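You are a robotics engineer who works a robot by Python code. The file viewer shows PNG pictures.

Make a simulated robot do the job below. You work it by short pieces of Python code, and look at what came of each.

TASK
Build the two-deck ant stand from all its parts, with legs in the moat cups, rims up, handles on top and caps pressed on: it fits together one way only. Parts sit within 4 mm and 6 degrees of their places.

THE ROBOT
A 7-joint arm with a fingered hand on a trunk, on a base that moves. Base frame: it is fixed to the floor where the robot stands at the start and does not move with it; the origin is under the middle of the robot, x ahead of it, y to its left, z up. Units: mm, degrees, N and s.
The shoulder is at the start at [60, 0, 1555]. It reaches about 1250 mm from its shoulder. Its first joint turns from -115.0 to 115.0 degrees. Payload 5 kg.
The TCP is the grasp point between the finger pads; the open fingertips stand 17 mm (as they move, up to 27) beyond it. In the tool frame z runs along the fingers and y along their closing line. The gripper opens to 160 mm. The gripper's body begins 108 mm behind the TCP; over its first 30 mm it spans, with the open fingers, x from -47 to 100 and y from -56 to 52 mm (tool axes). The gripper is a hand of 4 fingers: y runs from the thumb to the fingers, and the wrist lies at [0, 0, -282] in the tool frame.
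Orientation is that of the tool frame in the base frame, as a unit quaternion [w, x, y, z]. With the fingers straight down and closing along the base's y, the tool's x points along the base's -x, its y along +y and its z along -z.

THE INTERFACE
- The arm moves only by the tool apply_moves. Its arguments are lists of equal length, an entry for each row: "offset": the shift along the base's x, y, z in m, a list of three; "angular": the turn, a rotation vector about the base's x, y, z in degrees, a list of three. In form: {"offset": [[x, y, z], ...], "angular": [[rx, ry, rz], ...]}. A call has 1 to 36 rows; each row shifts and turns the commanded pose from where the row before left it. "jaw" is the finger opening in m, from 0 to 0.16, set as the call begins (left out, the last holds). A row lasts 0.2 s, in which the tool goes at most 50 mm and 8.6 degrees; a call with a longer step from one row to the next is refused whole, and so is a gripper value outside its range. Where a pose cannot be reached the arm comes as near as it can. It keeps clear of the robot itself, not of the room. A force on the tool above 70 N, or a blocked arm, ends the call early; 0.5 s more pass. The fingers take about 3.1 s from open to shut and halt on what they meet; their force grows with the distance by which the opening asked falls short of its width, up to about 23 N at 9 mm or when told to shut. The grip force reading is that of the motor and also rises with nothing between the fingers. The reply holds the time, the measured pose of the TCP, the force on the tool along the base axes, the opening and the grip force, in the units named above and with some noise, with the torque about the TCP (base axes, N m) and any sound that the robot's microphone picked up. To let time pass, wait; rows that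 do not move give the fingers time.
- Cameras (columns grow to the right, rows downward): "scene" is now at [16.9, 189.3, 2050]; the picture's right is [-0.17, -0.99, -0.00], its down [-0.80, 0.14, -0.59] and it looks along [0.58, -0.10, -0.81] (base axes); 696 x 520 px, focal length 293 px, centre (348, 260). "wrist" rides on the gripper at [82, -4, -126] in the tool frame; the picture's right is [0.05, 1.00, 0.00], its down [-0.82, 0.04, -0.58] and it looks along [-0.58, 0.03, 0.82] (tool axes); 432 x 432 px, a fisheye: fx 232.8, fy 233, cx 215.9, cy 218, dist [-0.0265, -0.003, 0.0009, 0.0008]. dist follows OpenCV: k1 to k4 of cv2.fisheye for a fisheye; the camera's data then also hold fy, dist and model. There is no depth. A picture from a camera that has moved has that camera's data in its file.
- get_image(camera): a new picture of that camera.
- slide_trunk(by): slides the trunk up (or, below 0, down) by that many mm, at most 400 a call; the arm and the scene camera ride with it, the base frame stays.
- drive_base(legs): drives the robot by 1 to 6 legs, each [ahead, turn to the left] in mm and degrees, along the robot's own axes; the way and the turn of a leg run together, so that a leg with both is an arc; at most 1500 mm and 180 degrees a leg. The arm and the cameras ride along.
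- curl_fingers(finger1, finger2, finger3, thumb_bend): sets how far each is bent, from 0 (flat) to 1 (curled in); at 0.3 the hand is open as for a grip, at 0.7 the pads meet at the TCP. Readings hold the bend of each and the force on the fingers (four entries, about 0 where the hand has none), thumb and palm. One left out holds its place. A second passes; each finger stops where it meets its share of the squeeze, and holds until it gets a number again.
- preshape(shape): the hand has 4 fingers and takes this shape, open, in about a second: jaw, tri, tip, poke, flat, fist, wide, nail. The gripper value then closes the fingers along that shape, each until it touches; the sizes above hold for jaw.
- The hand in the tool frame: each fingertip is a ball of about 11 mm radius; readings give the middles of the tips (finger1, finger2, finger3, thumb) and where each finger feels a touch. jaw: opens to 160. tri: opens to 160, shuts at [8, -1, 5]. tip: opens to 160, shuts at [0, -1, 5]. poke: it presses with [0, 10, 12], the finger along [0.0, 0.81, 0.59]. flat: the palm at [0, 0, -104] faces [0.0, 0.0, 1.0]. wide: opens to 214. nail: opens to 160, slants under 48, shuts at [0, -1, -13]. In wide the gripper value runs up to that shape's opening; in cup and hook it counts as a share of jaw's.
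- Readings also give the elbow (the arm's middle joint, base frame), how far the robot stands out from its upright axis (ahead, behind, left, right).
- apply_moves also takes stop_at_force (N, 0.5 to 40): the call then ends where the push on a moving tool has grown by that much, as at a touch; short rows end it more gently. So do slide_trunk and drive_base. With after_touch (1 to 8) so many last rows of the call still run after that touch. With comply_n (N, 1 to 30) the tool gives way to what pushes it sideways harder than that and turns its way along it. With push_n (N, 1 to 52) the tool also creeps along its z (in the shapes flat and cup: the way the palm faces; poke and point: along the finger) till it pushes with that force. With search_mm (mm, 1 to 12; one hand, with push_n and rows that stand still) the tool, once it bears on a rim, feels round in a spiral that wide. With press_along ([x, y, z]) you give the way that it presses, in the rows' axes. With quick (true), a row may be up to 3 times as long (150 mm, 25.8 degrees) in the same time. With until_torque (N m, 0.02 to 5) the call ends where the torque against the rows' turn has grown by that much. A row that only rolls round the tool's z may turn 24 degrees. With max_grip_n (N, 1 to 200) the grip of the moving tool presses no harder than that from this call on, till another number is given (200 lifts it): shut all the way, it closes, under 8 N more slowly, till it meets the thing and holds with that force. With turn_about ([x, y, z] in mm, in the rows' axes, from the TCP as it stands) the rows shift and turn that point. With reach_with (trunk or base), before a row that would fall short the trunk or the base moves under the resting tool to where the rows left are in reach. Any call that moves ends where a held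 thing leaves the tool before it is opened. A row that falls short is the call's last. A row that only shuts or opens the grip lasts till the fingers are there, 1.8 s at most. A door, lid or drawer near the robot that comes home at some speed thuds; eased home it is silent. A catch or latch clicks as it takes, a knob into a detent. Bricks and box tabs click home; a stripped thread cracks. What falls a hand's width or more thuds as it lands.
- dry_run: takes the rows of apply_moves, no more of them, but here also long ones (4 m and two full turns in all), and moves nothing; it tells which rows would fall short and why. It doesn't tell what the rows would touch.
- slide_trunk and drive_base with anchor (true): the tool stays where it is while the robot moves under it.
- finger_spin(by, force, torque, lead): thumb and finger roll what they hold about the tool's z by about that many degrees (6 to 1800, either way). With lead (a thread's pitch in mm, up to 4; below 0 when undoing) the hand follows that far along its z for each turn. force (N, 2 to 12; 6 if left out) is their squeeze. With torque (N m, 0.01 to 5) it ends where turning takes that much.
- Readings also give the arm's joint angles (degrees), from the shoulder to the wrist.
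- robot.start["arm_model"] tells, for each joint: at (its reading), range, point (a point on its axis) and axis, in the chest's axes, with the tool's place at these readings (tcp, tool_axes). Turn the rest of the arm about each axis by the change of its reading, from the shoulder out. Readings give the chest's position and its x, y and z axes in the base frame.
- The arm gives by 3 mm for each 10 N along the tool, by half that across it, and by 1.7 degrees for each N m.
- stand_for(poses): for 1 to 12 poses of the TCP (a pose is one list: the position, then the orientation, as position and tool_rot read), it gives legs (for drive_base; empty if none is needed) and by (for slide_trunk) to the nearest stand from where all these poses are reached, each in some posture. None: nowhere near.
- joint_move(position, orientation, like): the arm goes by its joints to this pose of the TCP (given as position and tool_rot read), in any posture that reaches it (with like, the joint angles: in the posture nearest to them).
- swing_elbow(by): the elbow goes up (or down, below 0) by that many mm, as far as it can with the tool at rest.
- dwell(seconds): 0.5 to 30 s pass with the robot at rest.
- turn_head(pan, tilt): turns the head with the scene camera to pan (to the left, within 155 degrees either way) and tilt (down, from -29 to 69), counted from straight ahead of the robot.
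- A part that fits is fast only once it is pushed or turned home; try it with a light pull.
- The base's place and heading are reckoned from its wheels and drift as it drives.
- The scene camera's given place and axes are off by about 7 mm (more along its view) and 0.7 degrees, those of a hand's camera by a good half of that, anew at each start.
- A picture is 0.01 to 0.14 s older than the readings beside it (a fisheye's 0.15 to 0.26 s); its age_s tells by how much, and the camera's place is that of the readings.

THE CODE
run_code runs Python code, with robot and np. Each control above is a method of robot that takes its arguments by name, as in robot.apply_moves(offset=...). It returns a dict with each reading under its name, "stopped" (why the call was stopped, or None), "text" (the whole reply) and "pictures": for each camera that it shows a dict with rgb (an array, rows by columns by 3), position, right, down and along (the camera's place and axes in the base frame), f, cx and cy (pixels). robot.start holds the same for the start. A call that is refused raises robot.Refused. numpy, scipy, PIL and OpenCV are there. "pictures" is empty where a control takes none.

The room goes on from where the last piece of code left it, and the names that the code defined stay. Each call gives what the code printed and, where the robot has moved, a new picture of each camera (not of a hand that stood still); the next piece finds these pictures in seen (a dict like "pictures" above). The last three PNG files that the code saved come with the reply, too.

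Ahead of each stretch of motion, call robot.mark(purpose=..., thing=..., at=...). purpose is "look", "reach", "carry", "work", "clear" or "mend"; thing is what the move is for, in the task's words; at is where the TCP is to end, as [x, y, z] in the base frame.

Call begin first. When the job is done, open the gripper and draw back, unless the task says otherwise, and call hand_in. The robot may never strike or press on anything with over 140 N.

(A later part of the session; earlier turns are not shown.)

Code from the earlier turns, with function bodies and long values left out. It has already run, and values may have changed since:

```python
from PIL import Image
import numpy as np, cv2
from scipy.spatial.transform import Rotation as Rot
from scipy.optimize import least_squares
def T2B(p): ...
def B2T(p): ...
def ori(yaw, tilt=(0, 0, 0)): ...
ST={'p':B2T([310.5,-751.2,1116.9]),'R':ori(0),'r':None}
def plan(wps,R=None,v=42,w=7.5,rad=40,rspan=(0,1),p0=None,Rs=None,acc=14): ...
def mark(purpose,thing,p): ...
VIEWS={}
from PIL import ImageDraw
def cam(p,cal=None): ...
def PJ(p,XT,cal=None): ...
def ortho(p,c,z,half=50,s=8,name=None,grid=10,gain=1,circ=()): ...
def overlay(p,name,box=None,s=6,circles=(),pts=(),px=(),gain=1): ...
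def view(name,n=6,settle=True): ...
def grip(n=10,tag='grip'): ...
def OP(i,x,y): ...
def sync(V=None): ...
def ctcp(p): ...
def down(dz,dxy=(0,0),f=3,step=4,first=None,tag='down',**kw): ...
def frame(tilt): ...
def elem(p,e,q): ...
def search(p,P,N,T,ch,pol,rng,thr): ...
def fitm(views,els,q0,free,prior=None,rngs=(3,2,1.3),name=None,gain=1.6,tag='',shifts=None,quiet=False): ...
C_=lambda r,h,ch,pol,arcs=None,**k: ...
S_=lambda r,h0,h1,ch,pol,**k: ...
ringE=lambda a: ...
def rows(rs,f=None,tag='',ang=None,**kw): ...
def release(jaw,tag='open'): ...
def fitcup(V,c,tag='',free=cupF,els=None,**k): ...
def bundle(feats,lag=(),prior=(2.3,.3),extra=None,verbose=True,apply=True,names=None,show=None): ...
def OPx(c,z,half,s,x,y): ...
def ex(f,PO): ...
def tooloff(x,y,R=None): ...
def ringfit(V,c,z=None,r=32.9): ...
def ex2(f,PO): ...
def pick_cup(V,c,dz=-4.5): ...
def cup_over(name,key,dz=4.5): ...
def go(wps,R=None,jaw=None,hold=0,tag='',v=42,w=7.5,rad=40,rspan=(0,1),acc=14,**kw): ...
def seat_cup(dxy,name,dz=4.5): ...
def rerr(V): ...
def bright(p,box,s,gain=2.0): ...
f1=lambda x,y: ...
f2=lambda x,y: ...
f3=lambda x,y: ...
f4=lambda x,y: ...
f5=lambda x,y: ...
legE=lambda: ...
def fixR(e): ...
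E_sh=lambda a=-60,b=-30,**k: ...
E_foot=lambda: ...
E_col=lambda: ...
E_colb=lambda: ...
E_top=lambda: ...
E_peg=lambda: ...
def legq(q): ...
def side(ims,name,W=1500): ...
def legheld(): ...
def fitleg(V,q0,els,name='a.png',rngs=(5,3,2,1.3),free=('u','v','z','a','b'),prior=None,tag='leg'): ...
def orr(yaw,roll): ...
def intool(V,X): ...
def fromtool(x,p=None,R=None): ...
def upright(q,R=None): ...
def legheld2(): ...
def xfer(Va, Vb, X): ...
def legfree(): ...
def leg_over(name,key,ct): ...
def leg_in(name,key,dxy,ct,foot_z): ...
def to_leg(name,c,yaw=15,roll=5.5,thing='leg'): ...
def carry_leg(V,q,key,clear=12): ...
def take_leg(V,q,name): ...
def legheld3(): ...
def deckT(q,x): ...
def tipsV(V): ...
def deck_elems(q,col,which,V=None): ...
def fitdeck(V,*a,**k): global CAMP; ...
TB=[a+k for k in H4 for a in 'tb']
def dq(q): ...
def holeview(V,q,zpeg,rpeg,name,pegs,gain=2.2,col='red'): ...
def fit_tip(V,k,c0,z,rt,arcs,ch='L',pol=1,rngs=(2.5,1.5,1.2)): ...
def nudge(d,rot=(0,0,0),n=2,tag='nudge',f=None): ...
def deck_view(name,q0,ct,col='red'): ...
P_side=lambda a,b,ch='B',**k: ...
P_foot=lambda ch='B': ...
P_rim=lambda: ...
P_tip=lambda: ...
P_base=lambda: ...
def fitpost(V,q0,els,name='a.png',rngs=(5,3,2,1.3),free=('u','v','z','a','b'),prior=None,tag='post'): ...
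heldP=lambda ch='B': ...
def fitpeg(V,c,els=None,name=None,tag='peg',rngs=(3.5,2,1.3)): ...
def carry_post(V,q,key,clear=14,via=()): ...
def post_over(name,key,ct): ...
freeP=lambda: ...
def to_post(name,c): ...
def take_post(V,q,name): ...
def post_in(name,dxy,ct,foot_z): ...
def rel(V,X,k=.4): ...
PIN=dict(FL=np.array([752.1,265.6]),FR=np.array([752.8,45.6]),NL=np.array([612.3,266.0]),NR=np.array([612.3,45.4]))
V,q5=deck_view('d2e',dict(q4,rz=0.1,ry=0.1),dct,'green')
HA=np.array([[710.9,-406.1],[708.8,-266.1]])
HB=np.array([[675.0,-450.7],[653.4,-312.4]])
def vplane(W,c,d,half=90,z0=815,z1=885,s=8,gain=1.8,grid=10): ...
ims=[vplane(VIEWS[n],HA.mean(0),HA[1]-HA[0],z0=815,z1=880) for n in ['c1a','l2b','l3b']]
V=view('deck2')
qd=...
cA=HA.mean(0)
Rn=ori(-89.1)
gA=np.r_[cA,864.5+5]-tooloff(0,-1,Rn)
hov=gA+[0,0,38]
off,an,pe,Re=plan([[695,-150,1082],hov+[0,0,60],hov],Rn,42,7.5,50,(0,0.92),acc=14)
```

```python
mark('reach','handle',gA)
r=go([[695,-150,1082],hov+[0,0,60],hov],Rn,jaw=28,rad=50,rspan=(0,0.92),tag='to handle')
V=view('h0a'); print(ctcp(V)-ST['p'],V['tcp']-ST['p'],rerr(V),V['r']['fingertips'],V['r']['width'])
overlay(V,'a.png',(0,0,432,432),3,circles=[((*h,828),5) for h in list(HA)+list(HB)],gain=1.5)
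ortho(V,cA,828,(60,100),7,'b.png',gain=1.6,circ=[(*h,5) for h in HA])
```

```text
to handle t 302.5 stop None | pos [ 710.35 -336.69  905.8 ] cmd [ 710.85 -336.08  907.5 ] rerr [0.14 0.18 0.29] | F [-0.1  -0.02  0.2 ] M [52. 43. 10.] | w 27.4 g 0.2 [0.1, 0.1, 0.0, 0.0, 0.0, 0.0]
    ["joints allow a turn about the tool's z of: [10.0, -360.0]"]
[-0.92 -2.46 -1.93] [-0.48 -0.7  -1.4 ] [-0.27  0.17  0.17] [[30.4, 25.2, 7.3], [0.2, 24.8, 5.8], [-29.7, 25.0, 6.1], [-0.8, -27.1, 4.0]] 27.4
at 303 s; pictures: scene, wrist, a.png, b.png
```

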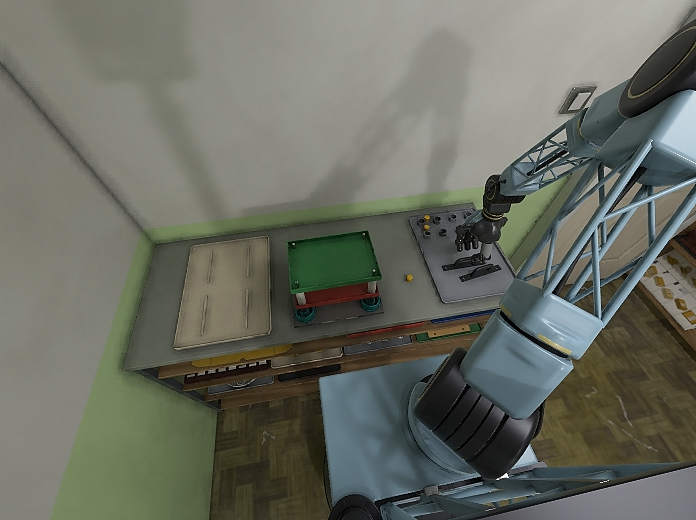

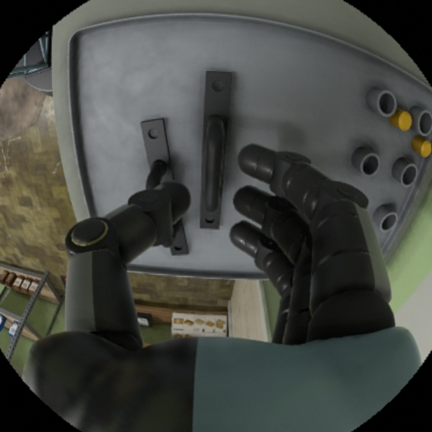

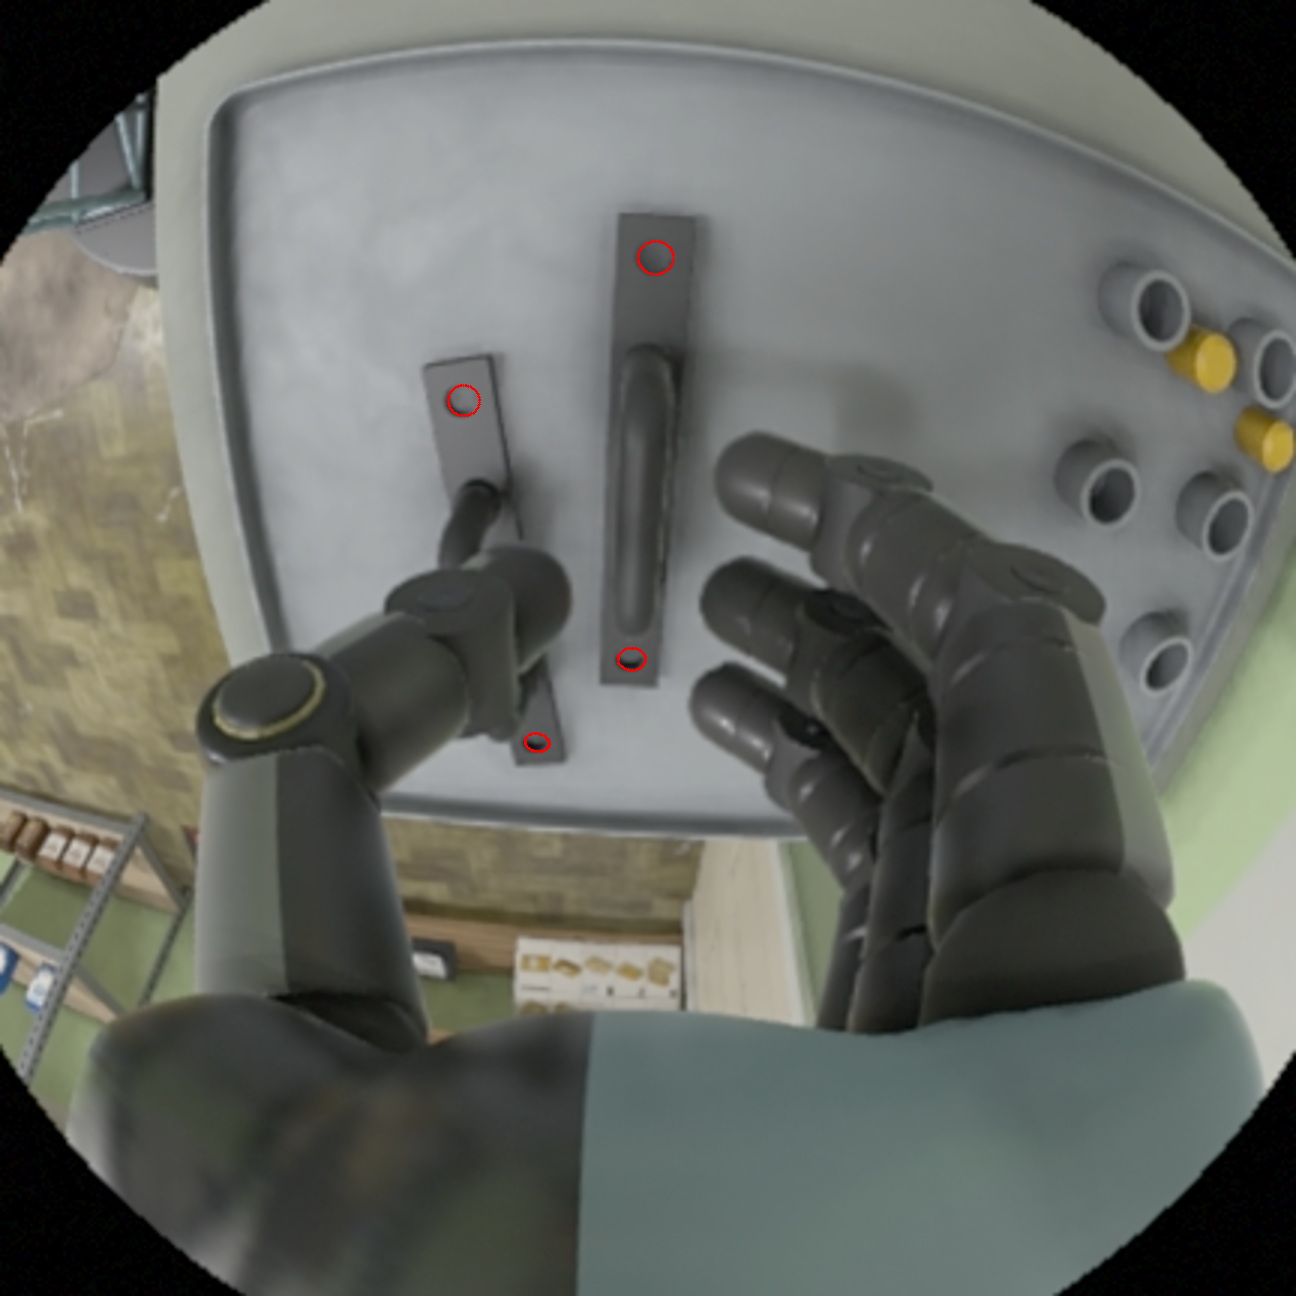

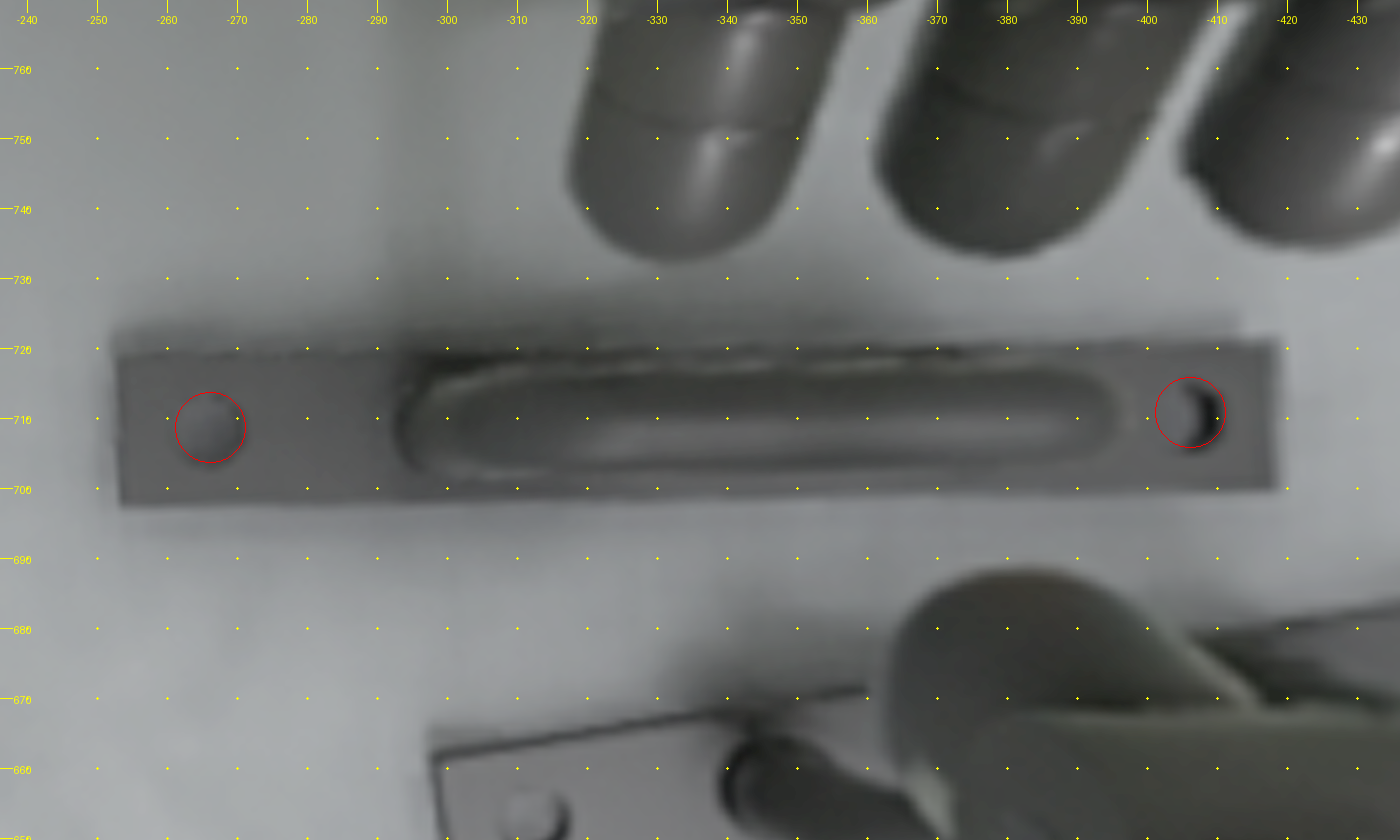

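```python
def hR(q): return Rot.from_euler('ZYX',[q['az'],q['pitch'],q['roll']],degrees=True)
def hT(q,x): return dq(q)+hR(q).apply(x)
def h_elems(V,q,spec):
    R=hR(q); out=[]; o=R.inv().apply(B2T(cam(V)['position'])-dq(q))
    for e in spec:
        k=e[0]
        if k=='side':
            _,sg,x0,x1,ch,pol=e; xs=np.arange(x0,x1+.1,2.); P=np.c_[xs,np.full_like(xs,sg*q['w']/2),0*xs]; N=np.tile([0,sg,0],(len(xs),1)); T=np.tile([1,0,0],(len(xs),1))
        elif k=='end':
            _,sg,ch,pol=e; ys=np.arange(-8,8.1,1.); P=np.c_[np.full_like(ys,sg*q['L']/2),ys,0*ys]; N=np.tile([sg,0,0],(len(ys),1)); T=np.tile([0,1,0],(len(ys),1))
        elif k=='hole':
            _,sg,a0,a1,ch,pol=e; t=np.radians(np.arange(a0,a1+.1,12)); N=np.c_[np.cos(t),np.sin(t),0*t]; P=N*q['rh']+[sg*q['d']/2,0,0]; T=np.c_[-np.sin(t),np.cos(t),0*t]
        elif k=='bar':
            _,sg,x0,x1,ch,pol=e; xs=np.arange(x0,x1+.1,2.); d=np.array([0,o[1],o[2]-q['hb']]); Ld=np.linalg.norm(d); d/=Ld; w=np.cross([1,0,0],d); w*=np.sign(w[1])*sg; cs=q['rb']/Ld; n=d*cs+w*np.sqrt(1-cs*cs)
            P=np.c_[xs,0*xs,0*xs+q['hb']]+q['rb']*n; N=np.tile(n,(len(xs),1)); T=np.tile([1,0,0],(len(xs),1))
        out.append((dq(q)+R.apply(P),R.apply(N.astype(float)),R.apply(T.astype(float)),ch,pol))
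    return out
def fith(V,q0,free,spec,rngs=(4,2.5,1.3),name=None,prior=None,tag='handle',thr=2.0,gain=1.8):
    q=dict(q0); q00=dict(q); prior=prior or {}
    for rng in rngs:
        M=[search(V,P,N,T,ch,pol,rng,thr) for P,N,T,ch,pol in h_elems(V,q,spec)]
        def res(x):
            qq=dict(q); qq.update(zip(free,x))
            return np.concatenate([np.sum((PJ(V,e[0])-m)*n,1)[ok] for e,(m,n,ok) in zip(h_elems(V,qq,spec),M)]+[[(qq[k]-q00[k])/sg*.6 for k,sg in prior.items()]])
        s=least_squares(res,[q[k] for k in free],loss='cauchy',f_scale=.4); q.update(zip(free,s.x))
    sd=np.sqrt(np.diag(np.linalg.pinv(s.jac.T@s.jac)))*.6
    print(tag,' '.join('%s=%.2f(%.2f)'%(k,q[k],d) for k,d in zip(free,sd)),'med %.2f'%np.median(np.abs(s.fun)),[int(m[2].sum()) for m in M])
    if name: overlay(V,name,pts=[e[0] for e in h_elems(V,q,spec)],px=[m[ok] for m,n,ok in M],gain=gain)
    return q
qh=dict(u=709.4,v=-335.8,z=828.,az=90.8,pitch=0.,roll=0.,w=21.7,L=165.,d=140.,rh=5.,hb=36.5,rb=6.)
spT=[('side',1,-80,80,'L',1),('side',-1,-80,80,'L',1),('end',1,'L',1),('end',-1,'L',1),('bar',1,-20,20,'L',0),('bar',-1,-20,20,'L',0)]
qh1=fith(V,qh,['u','v','az','w','L','rb','roll'],spT,name='a.png',rngs=(2.5,1.5,1.2))
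print(intool(V,hT(qh1,[0,0,36.5])),tipsV(V))
```

```text
handle u=709.31(0.06) v=-335.72(0.16) az=90.76(0.07) w=22.00(0.12) L=165.93(0.32) rb=5.88(0.13) roll=-0.42(0.22) med 0.17 [81, 81, 17, 17, 21, 18]
[ 2.84 -0.84 41.07] [[ 734.54 -307.72  898.05]
 [ 734.71 -337.91  899.69]
 [ 735.46 -367.8   899.53]
 [ 682.84 -339.87  901.65]]
at 303 s; pictures: a.png
```

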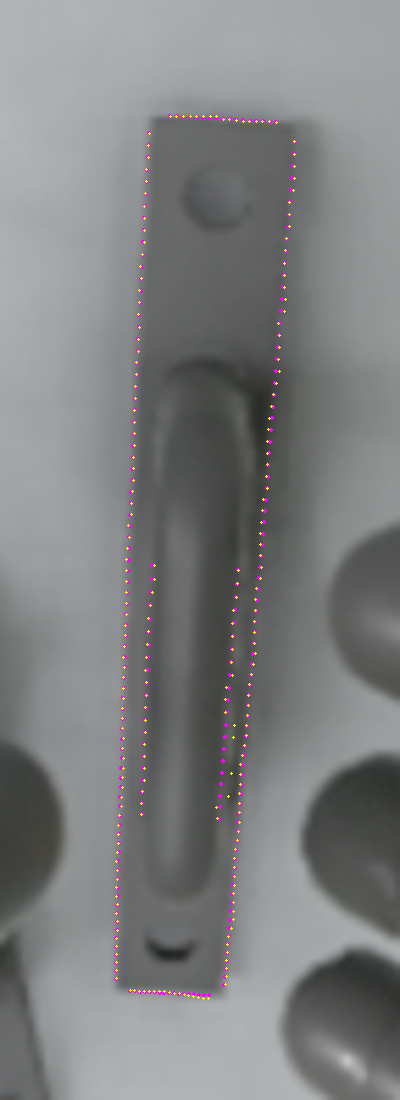

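```python
qh.update(w=22.,L=166.)
r=rows([[0,1.1,-8],[0,1.1,-8]]+[[0,0,-5]]*3+[[0,0,-3]]*2,f=3,tag='down')
if not r['stopped']:
    grip(12)
V=view('h0b'); print(ctcp(V)-ST['p'],V['tcp']-ST['p'],rerr(V),V['r']['mean force'])
spT2=[('side',1,44,80,'L',1),('side',-1,44,80,'L',1),('end',1,'L',1),('bar',1,-20,20,'L',0),('bar',-1,-20,20,'L',0)]
Image.fromarray(np.clip(255*(V['rgb']/255.)**(1/1.6),0,255).astype(np.uint8)).resize((1296,1296),Image.BICUBIC).save('b.png')
```

```text
down t 305.1 stop None | pos [ 708.85 -336.42  869.1 ] cmd [ 710.85 -333.88  870.5 ] rerr [0.14 0.18 0.29] | F [ 0.91 -0.41  0.2 ] M [ 15.  24. -10.] | w 27.4 g 0.0 [0.1, 0.0, 0.1, 0.0, 0.1, 0.0]
    ["joints allow a turn about the tool's z of: [10.0, -360.0]"]
grip t 306.4 stop None | pos [ 708.51 -336.29  869.3 ] cmd [ 710.85 -333.88  870.5 ] rerr [-0.02  0.16  0.29] | F [-1.12 -0.05  0.1 ] M [  4. -20. -30.] | w 8.1 g 12.5 [2.2, 1.7, 2.0, 0.1, 6.1, 0.0]
    ['mean force: [0.04, -0.2, 0.12]', 'touch: [[30.3, 4.3, 7.1], [0.5, 5.3, 4.6], [-29.8, 6.2, 7.0], [0.0, -7.7, 5.3]]', "joints allow a turn about the tool's z of: [10.0, -360.0]"]
    tips [[29.6, 13.1, 7.1], [-0.5, 14.2, 5.4], [-30.3, 15.4, 6.8], [0.0, -18.1, 3.8]]
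[-0.57 -1.68 -1.28] [-2.22 -2.48 -1.2 ] [-0.09  0.08  0.18] [-0.14, 0.05, -0.1]
at 307 s; pictures: scene, wrist, b.png
```

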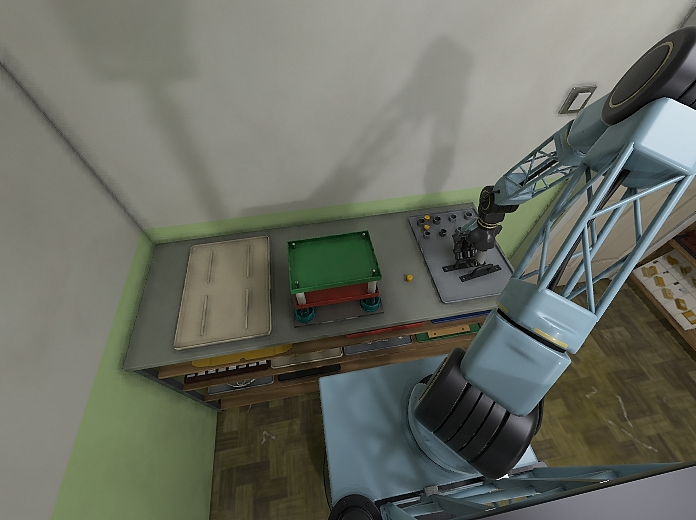

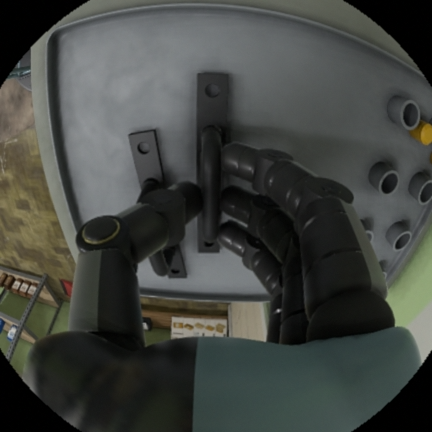

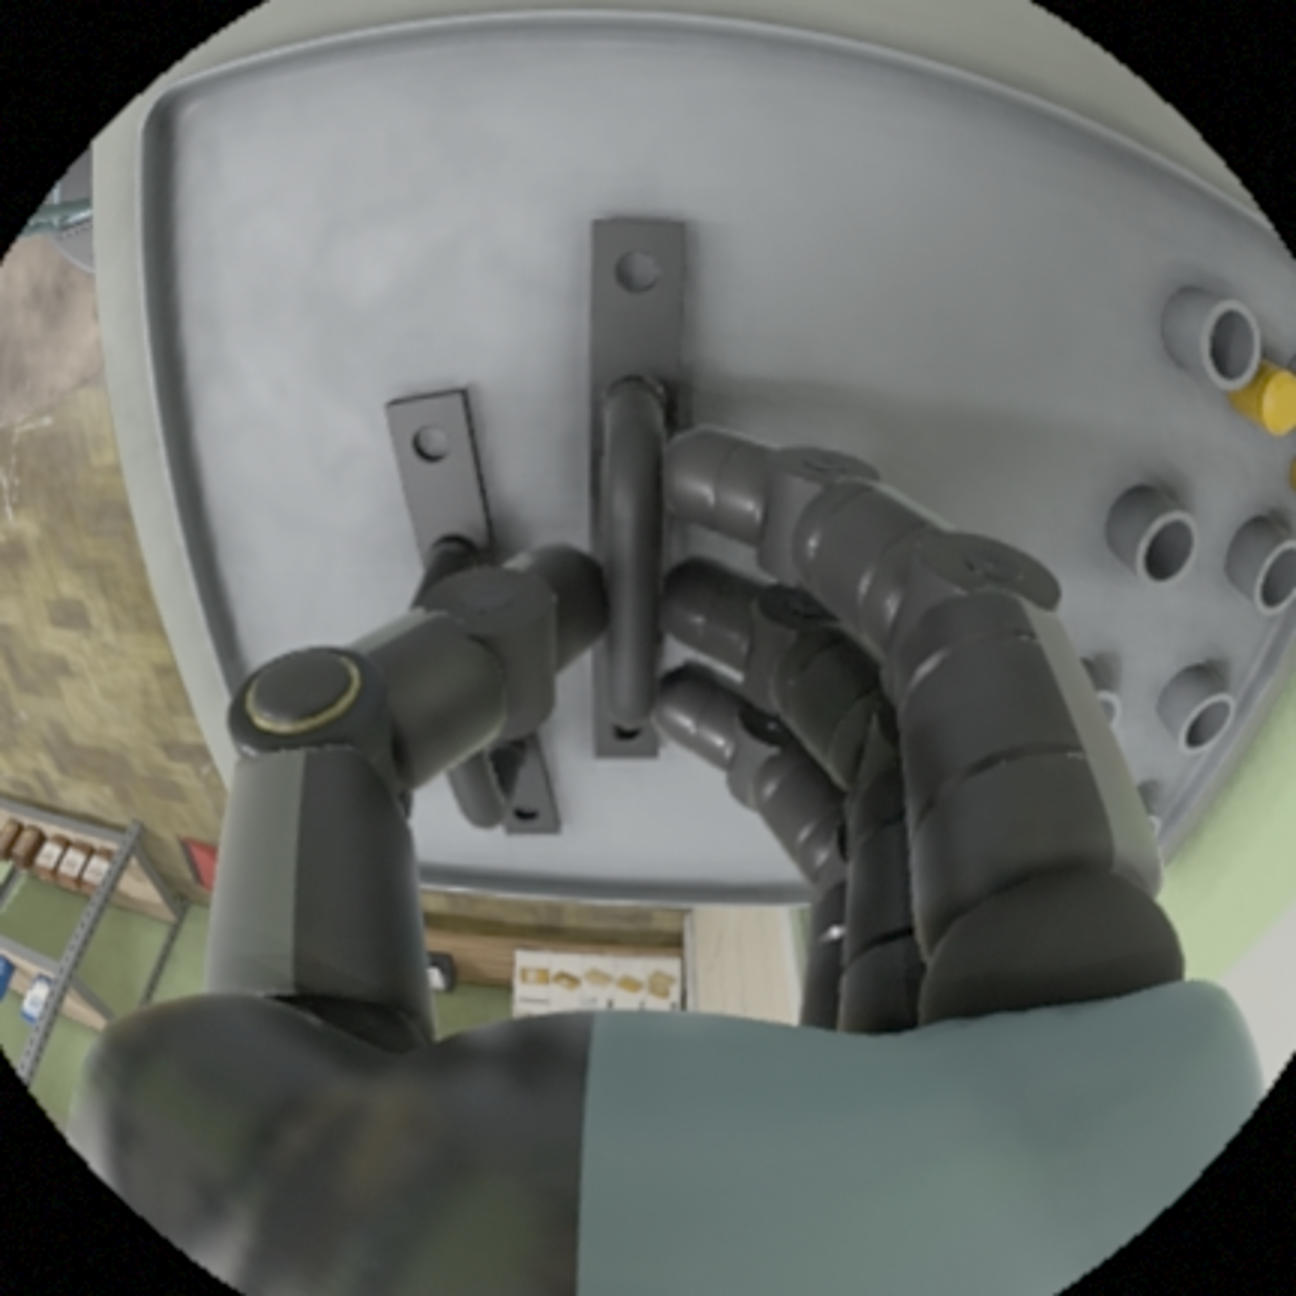

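```python
spT2=[('side',1,46,80,'L',1),('side',-1,20,80,'L',1),('side',1,-80,-64,'L',1),('side',-1,-80,-40,'L',1),('end',1,'L',1),('end',-1,'L',1),('hole',1,0,348,'L',0),('bar',1,-20,20,'L',0),('bar',-1,10,24,'L',0)]
qh2=fith(V,dict(qh,u=708.3,v=-335.7,az=92),['u','v','z','az','roll','pitch'],spT2,name='a.png',rngs=(3,2,1.2),prior=dict(pitch=1,z=1.5))
qh2=fith(V,qh2,['u','v','az','roll','rh','d'],spT2,name='a.png',rngs=(1.5,1.2))
print(intool(V,hT(qh2,[0,0,36.5])))
```

```text
handle u=707.58(0.09) v=-334.21(0.16) z=829.59(0.79) az=92.35(0.09) roll=1.82(0.29) pitch=-0.40(0.55) med 0.23 [18, 27, 9, 11, 17, 17, 30, 12, 8]
handle u=707.58(0.10) v=-334.14(0.12) az=92.37(0.09) roll=1.83(0.28) rh=5.05(0.18) d=137.80(0.51) med 0.20 [18, 26, 9, 11, 17, 17, 28, 12, 8]
[ 1.25 -1.5   3.15]
at 307 s; pictures: a.png
```

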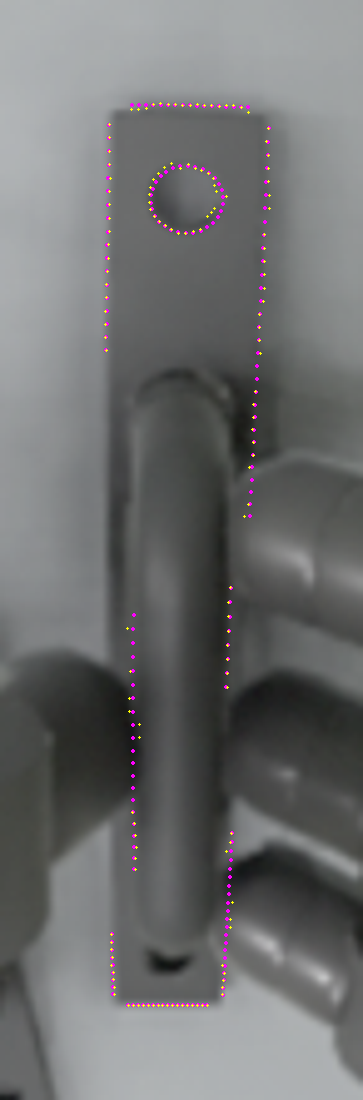

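```python
def benchR(Rb): # rotation given in bench axes -> base axes
    return Rot.from_rotvec(T2B(Rb.as_rotvec()))
def hold_model(V,q):
    return intool(V,dq(q)), (benchR(Rot.from_rotvec(np.radians(rerr(V))))*V['cmd'][1], hR(q))
qh2['d']=140; qh2['rh']=5.0; qh2['pitch']=0; qh2['v']=-335.0; qh2['z']=828.5
hct=intool(V,dq(qh2))
Rt=Rot.from_euler('ZYX',[180.05,0,0],degrees=True)
Rn=benchR(Rt*hR(qh2).inv())*ST['R']
cL=(PIN['FL']+PIN['NL'])/2
tgt=np.r_[cL+[0,0.5],1040.5]-B2T(Rn.apply(hct)); print(hct,tgt,B2T(np.degrees((Rn*ori(0).inv()).as_rotvec())))
mark('carry','handle',tgt-[0,0,27])
go([ST['p']+[0,0,70],[700,-170,tgt[2]+45],tgt+[0,0,45],tgt],Rn,rad=45,v=40,acc=10,rspan=(0.07,0.8),tag='carry')
V=view('h0c'); print(ctcp(V)-ST['p'],V['tcp']-ST['p'],rerr(V),V['r']['mean force'])
overlay(V,'b.png',(0,0,432,432),3,circles=[((*PIN[k],1030.5),3.5) for k in PIN],gain=1.5)
```

```text
[ 0.61 -2.69 40.72] [ 682.88  267.67 1081.29] [ 1.83  0.02 -1.42]
carry t 312.1 stop None | pos [ 682.88  266.72 1081.1 ] cmd [ 682.88  267.67 1081.29] rerr [-0.11  0.06 -0.03] | F [-0.22  0.98 -1.  ] M [ 1. 41. 40.] | w 8.5 g 11.9 [3.9, 3.3, 4.0, 0.1, 11.3, 0.1]
    ['touch: [[29.7, 5.2, 6.7], [0.2, 5.0, 5.1], [-29.7, 6.6, 6.2], [-0.1, -7.9, 3.6]]', "joints allow a turn about the tool's z of: [30.0, -350.0]"]
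[ 1.47 -2.67 -1.15] [-0.74 -0.4  -1.29] [-0.15 -0.01 -0.02] [-0.03, -0.07, -0.29]
at 313 s; pictures: scene, wrist, b.png
```

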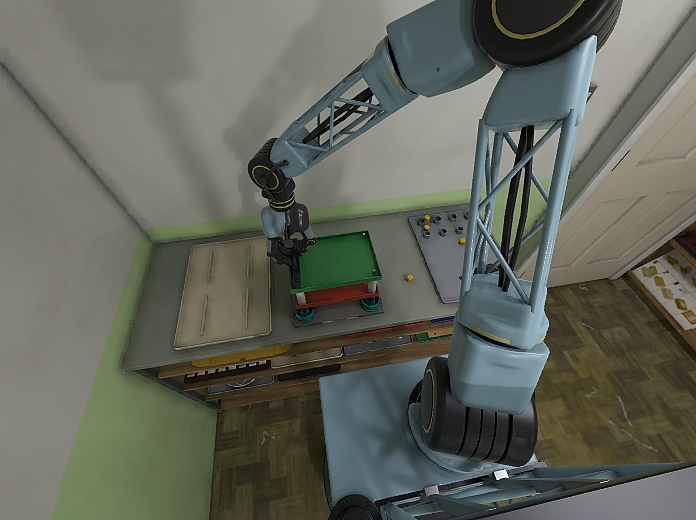

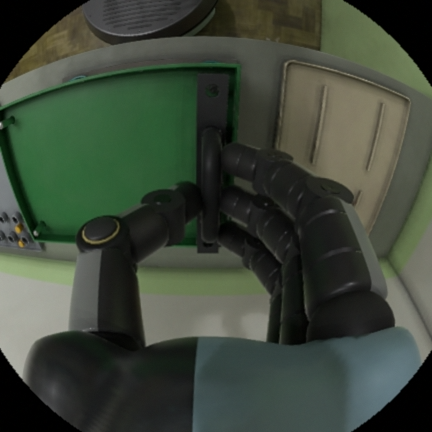

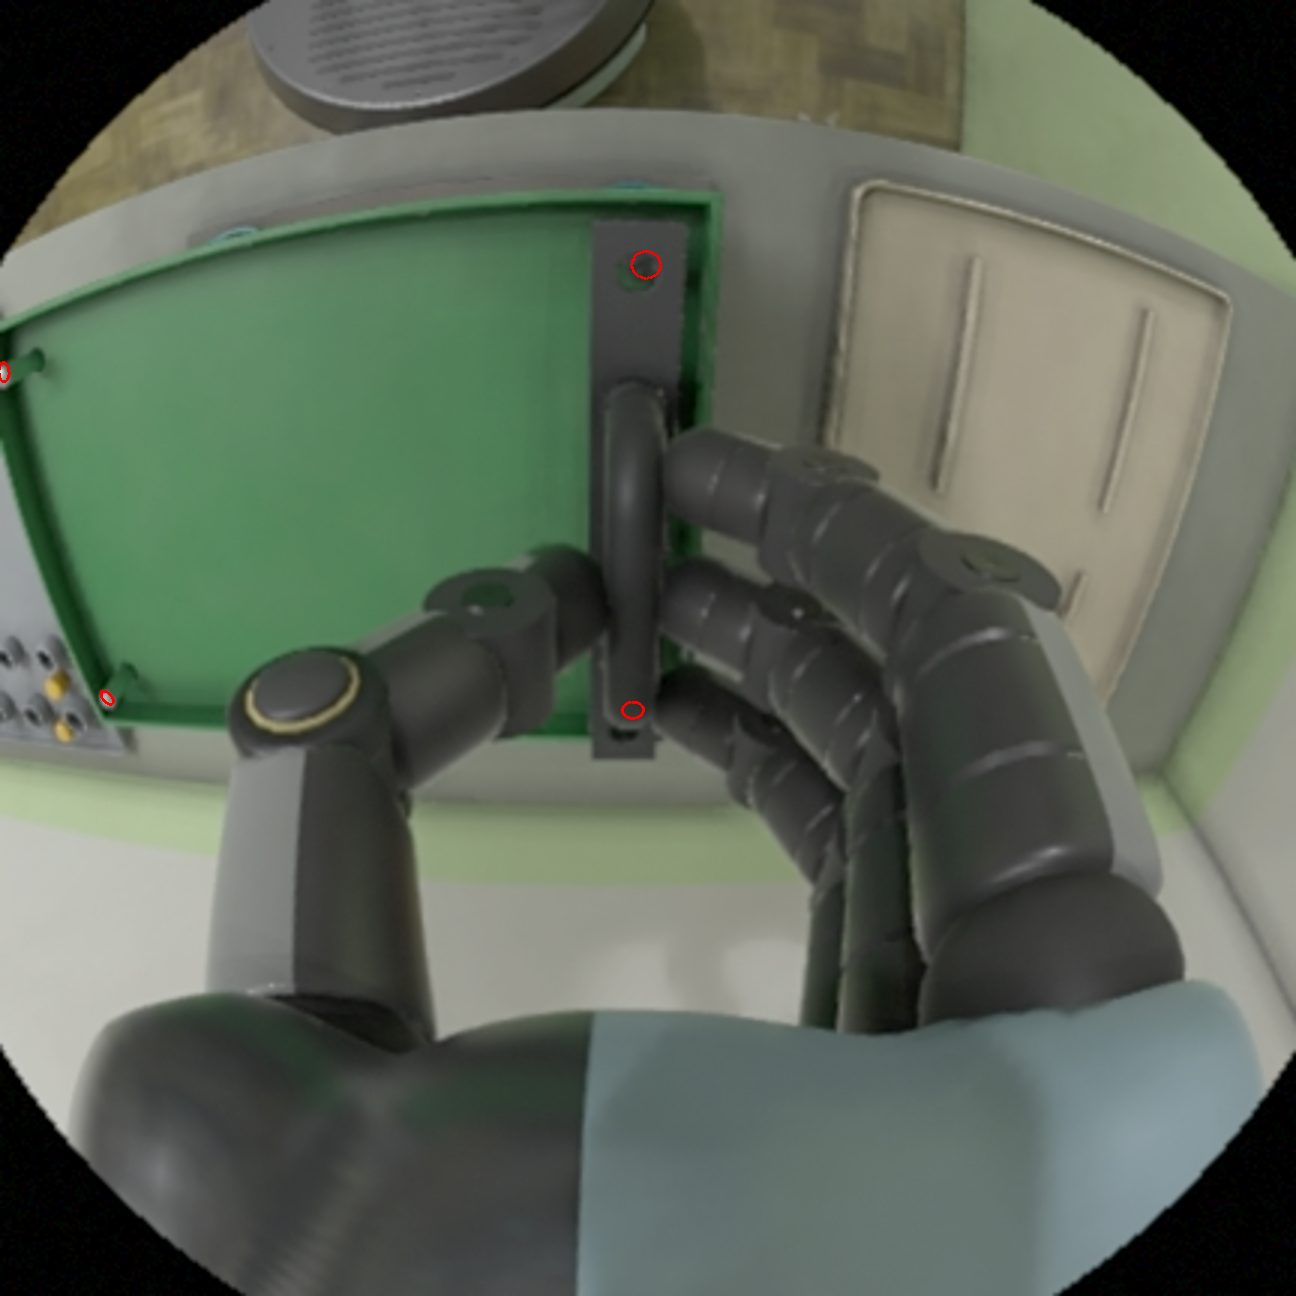

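```python
spG=[('side',1,46,80,'grn',1),('side',-1,46,80,'grn',1),('side',1,-60,-34,'grn',1),('side',1,14,44,'grn',1),('side',1,-82,-72,'L',1),('side',-1,-82,-72,'L',1),('end',1,'grn',1),('end',-1,'L',1),('hole',1,0,348,'grn',-1)]
c=ctcp(V)+B2T(ST['R'].apply(hct))
qh3=fith(V,dict(qh2,u=c[0],v=c[1],z=c[2],az=180.05,roll=0,pitch=0),['u','v','z','az'],spG,name='a.png',rngs=(3,2,1.2),prior=dict(z=1.5))
print('holes',hT(qh3,[70,0,0]),hT(qh3,[-70,0,0]))
im1=ortho(V,PIN['NL'],1030.5,(26,26),15,None,grid=5,gain=2,circ=[(*PIN['NL'],3.9)])
im2=ortho(V,PIN['NL'],qh3['z'],(26,26),15,None,grid=5,gain=2,circ=[(*hT(qh3,[70,0,0])[:2],5)])
side([im1,im2],'b.png')
```

```text
handle u=683.66(0.16) v=263.36(0.09) z=1039.17(0.28) az=179.58(0.09) med 0.19 [18, 18, 12, 16, 5, 6, 17, 17, 16]
holes [ 613.66  263.87 1039.17] [ 753.66  262.86 1039.17]
at 313 s; pictures: a.png, b.png
```

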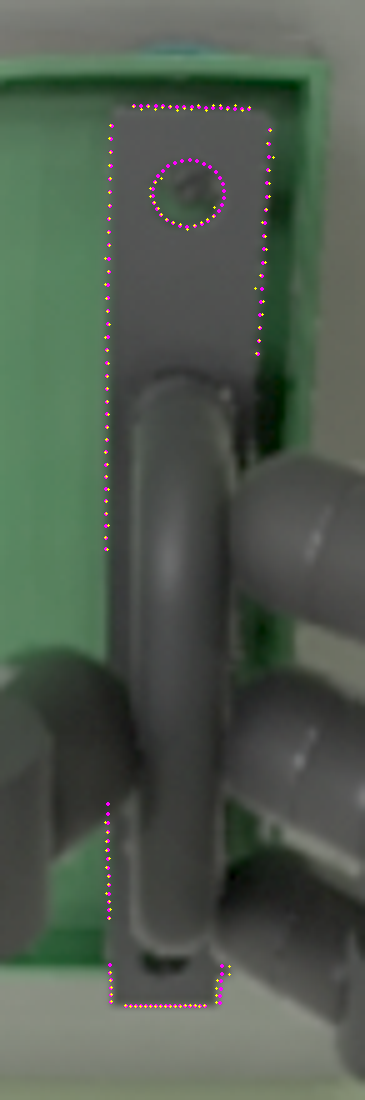

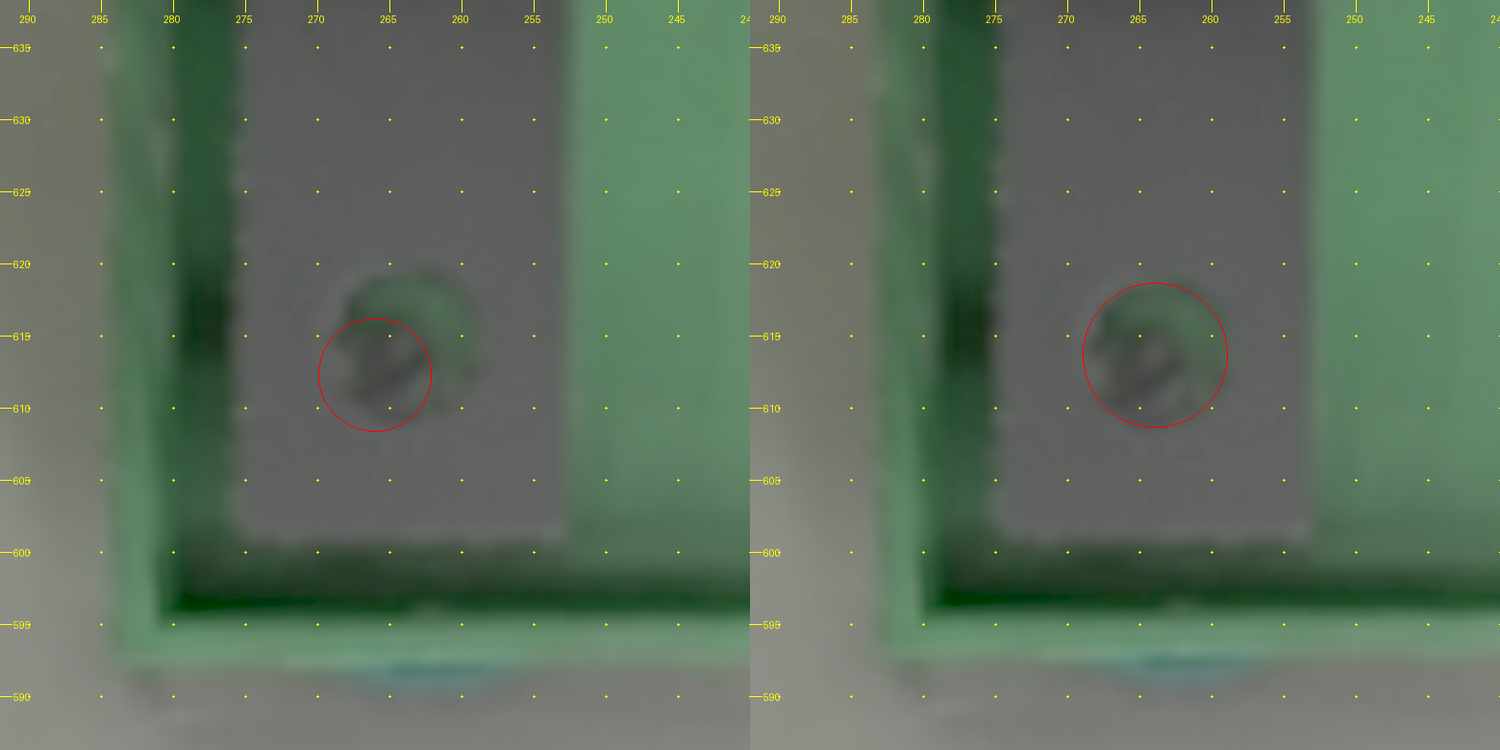

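```python
W=VIEWS['deck2']
ims=[]
for k in ('FL','FR','NL','NR'):
    ims.append(ortho(W,PIN[k],1031,8,22,None,grid=2,gain=1.3,circ=[(*PIN[k],3.9)]))
row1=np.hstack(ims)
ims=[]
for k in ('FL','FR','NL','NR'):
    ims.append(ortho(V,PIN[k],1030.5,8,22,None,grid=2,gain=1.3,circ=[(*PIN[k],3.9)]))
Image.fromarray(np.vstack([row1,np.hstack(ims)])).save('a.png')
PT={}
for k in PIN:
    g=fitm(W,[C_(3.7,0,'R',-1,step=12)],dict(u=PIN[k][0]-.5,v=PIN[k][1]+1,z=1031),['u','v'],tag=k,rngs=(2.5,1.5,1.2)); PT[k]=np.array([g['u'],g['v']])
qd=fitdeck(W,qd,['u','v','z','rz','rx','ry','W','Ln'],'green',['wF','wN','wL','wR'],rngs=(2,1.3),prior=dict(z=.5,rx=.2,ry=.2))
qe=fitdeck(V,dict(qd,u=682.4,v=155,rz=0.2),['u','v','rz','z','rx'],'green',['wF','wN','wL'],rngs=(3,2,1.3),prior=dict(z=.7,rx=.2))
for k in PIN:
    loc=deckT(qd,[0,0,0])[1].inv().apply(np.r_[PT[k],1031]-dq(qd)); print(k,PT[k],loc,deckT(qe,loc)[0])
```

```text
FL u=752.03(0.45) v=266.90(0.75) med 0.32 [30]
FR u=752.70(0.20) v=48.00(0.22) med 0.23 [28]
NL u=612.41(0.32) v=266.25(0.52) med 0.30 [30]
NR u=612.77(0.17) v=46.89(0.20) med 0.17 [25]
deck u=681.47(0.15) v=158.55(0.32) z=1009.47(0.50) rz=0.36(0.06) rx=-0.13(0.12) ry=0.15(0.18) W=181.35(0.53) Ln=261.74(0.81) med 0.08 [24, 24, 24, 24]
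deck u=683.45(0.17) v=154.71(0.25) rz=0.44(0.10) z=1009.92(0.37) rx=-0.02(0.22) med 0.16 [18, 22, 10]
FL [752.03 266.9 ] [ 71.18 107.85  21.96] [ 753.85  263.12 1031.65]
FR [752.7  48. ] [  70.47 -111.05   21.47] [ 754.83   44.22 1031.24]
NL [612.41 266.25] [-68.44 108.08  21.59] [ 614.23  262.27 1031.65]
NR [612.77  46.89] [ -69.46 -111.28   21.1 ] [ 614.9    42.9  1031.24]
at 313 s; pictures: a.png
```

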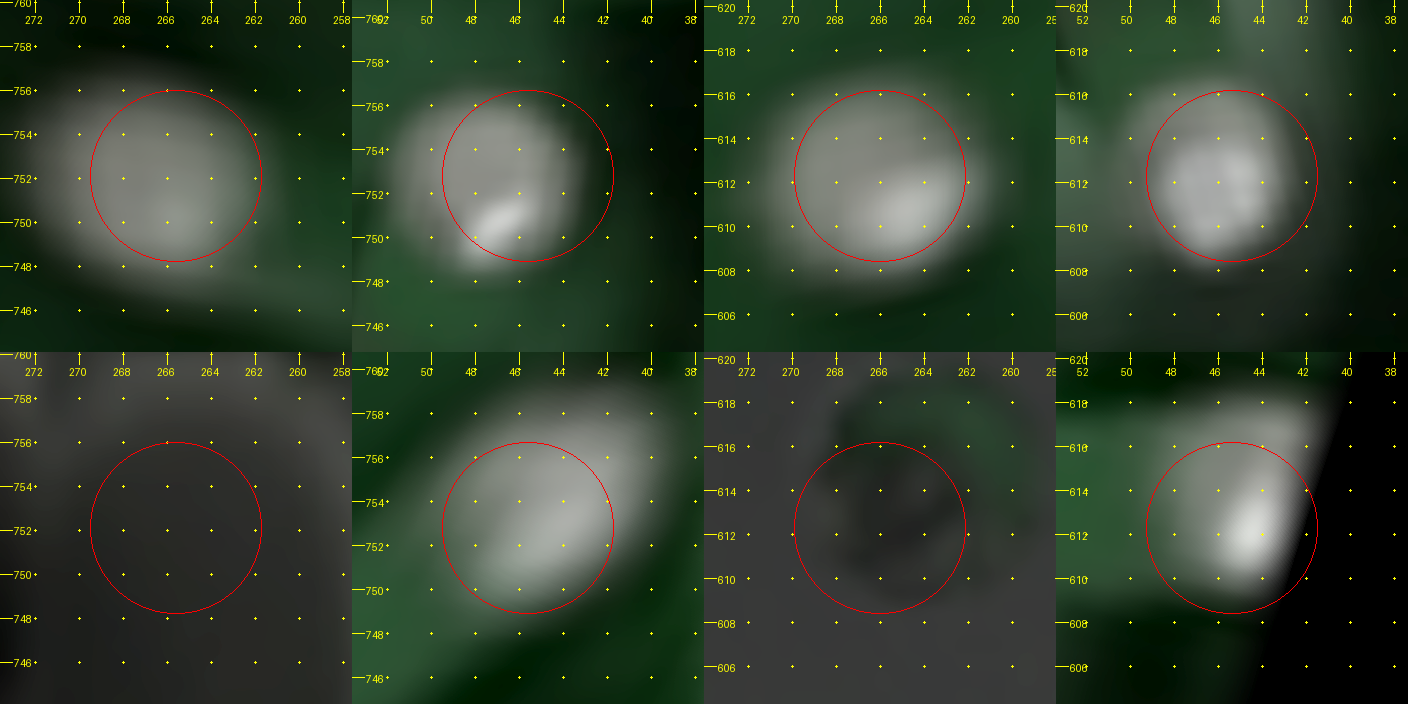

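```python
hct=intool(V,dq(qh3))
nudge([-1.05,2.15,-2],rot=(0,0,0.62))
def handle_view(name,q0,k,ct=None):
    V=view(name); print('cam-cmd',ctcp(V)-ST['p'],V['tcp']-ST['p'],rerr(V),V['r']['mean force'])
    c=ctcp(V)+B2T(ST['R'].apply(hct if ct is None else ct))
    q=fith(V,dict(q0,u=c[0],v=c[1],z=c[2]),['u','v','z','az'],spG,rngs=(3,2,1.2),prior=dict(z=1.0))
    print('holes',hT(q,[70,0,0]),hT(q,[-70,0,0]))
    im1=ortho(V,PIN[k],1030.5,(23,23),16,None,grid=2,gain=2.4,circ=[(*PIN[k],3.9)])
    im2=ortho(V,PIN[k],q['z'],(23,23),16,None,grid=5,gain=2.4,circ=[(*hT(q,[70,0,0])[:2],5)])
    side([im1,im2],'b.png'); return V,q
V,qh4=handle_view('h0d',dict(qh3,az=180.2),'NL')
qe=fitdeck(V,qe,['u','v','rz','z','rx'],'green',['wF','wN','wL'],rngs=(3,2,1.3),prior=dict(z=.7,rx=.2))
print([deckT(qe,[s*70,110.3,0])[0] for s in (-1,1)])
```

```text
nudge t 313.2 stop None | pos [ 681.66  267.57 1078.1 ] cmd [ 681.83  269.82 1079.29] rerr [-0.22  0.03  0.67] | F [ 0.41 -0.01 -0.9 ] M [  5.  22. -30.] | w 8.5 g 11.3 [4.0, 3.3, 4.0, 0.1, 11.1, 0.0]
    ['touch: [[29.6, 5.1, 6.8], [0.2, 5.0, 5.3], [-29.9, 5.5, 6.3], [-0.1, -7.9, 3.7]]', "joints allow a turn about the tool's z of: [30.0, -350.0]"]
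cam-cmd [ 1.44 -1.68 -1.17] [-0.36 -2.3  -1.09] [-0.17  0.   -0.2 ] [0.04, 0.14, -0.35]
handle u=682.65(0.17) v=266.46(0.10) z=1037.04(0.28) az=180.03(0.10) med 0.21 [18, 17, 12, 16, 4, 5, 14, 17, 22]
holes [ 612.65  266.43 1037.04] [ 752.65  266.5  1037.04]
deck u=683.29(0.14) v=155.95(0.23) rz=0.35(0.09) z=1009.44(0.31) rx=0.07(0.18) med 0.07 [19, 21, 9]
[array([ 612.62,  265.82, 1009.75]), array([ 752.62,  266.67, 1009.39])]
at 314 s; pictures: scene, wrist, b.png
```

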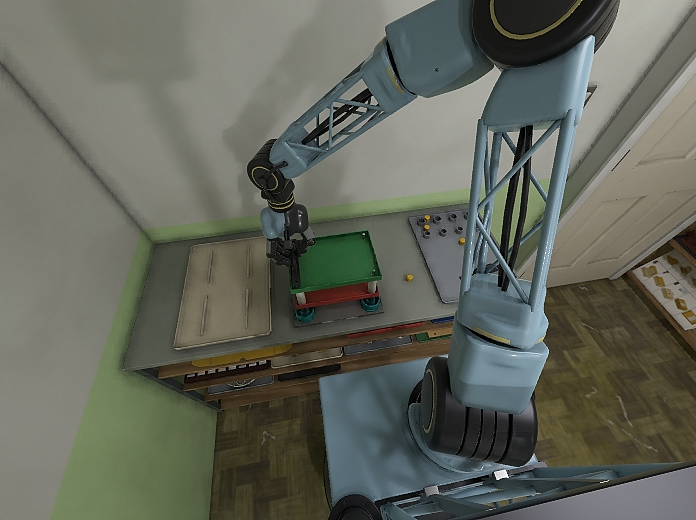

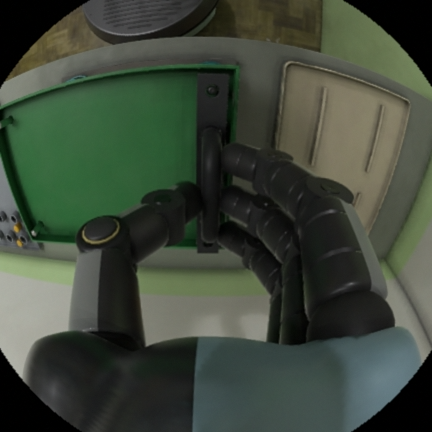

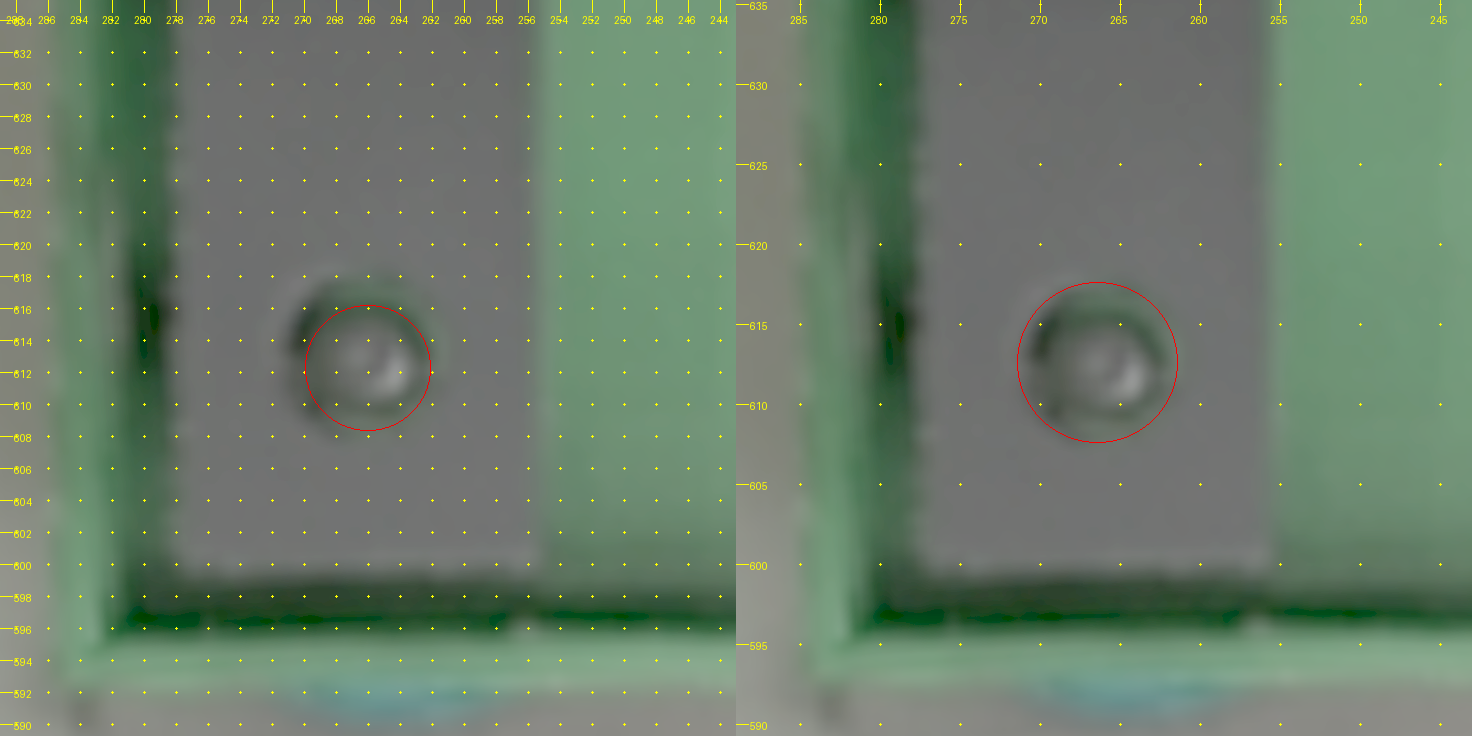

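```python
r=rows([[0,-0.1,-1.5]]*4+[[0,0,-4]]*3+[[0,0,-2]]*2+[[0,0,-1]]*4,f=3,tag='lower')
V,qh5=handle_view('h0e',qh4,'NL')
```

```text
lower t 316.5 stop stopped in row 12: the force on the tool changed by as much as was asked; the commanded pose now lies on the row's line, as far along as the tool got | pos [ 682.89  268.47 1057.7 ] cmd [ 681.83  269.42 1057.7 ] rerr [-0.11  0.04  0.05] | F [ 0.04 -0.61  1.3 ] M [-14.  17.  10.] | w 8.6 g 12.1 [4.0, 3.3, 4.2, 0.0, 11.9, 0.0]
    ['touch: [[29.6, 5.3, 5.7], [0.0, 5.0, 4.8], [-30.0, 5.7, 6.3], [0.0, -7.7, 3.6]]', "joints allow a turn about the tool's z of: [30.0, -350.0]", "stopped in row 12: the force on the tool changed by as much as was asked; the commanded pose now lies on the row's line, as far along as the tool got"]
cam-cmd [ 1.73 -1.09 -0.68] [ 1.07 -0.96  0.  ] [-0.05  0.08 -0.11] [-0.17, -0.31, 1.28]
handle u=683.63(0.30) v=266.63(0.11) z=1014.72(0.65) az=180.11(0.11) med 0.32 [18, 14, 12, 16, 6, 1, 6, 11, 19]
holes [ 613.63  266.5  1014.72] [ 753.63  266.76 1014.72]
at 317 s; pictures: scene, wrist, b.png
```

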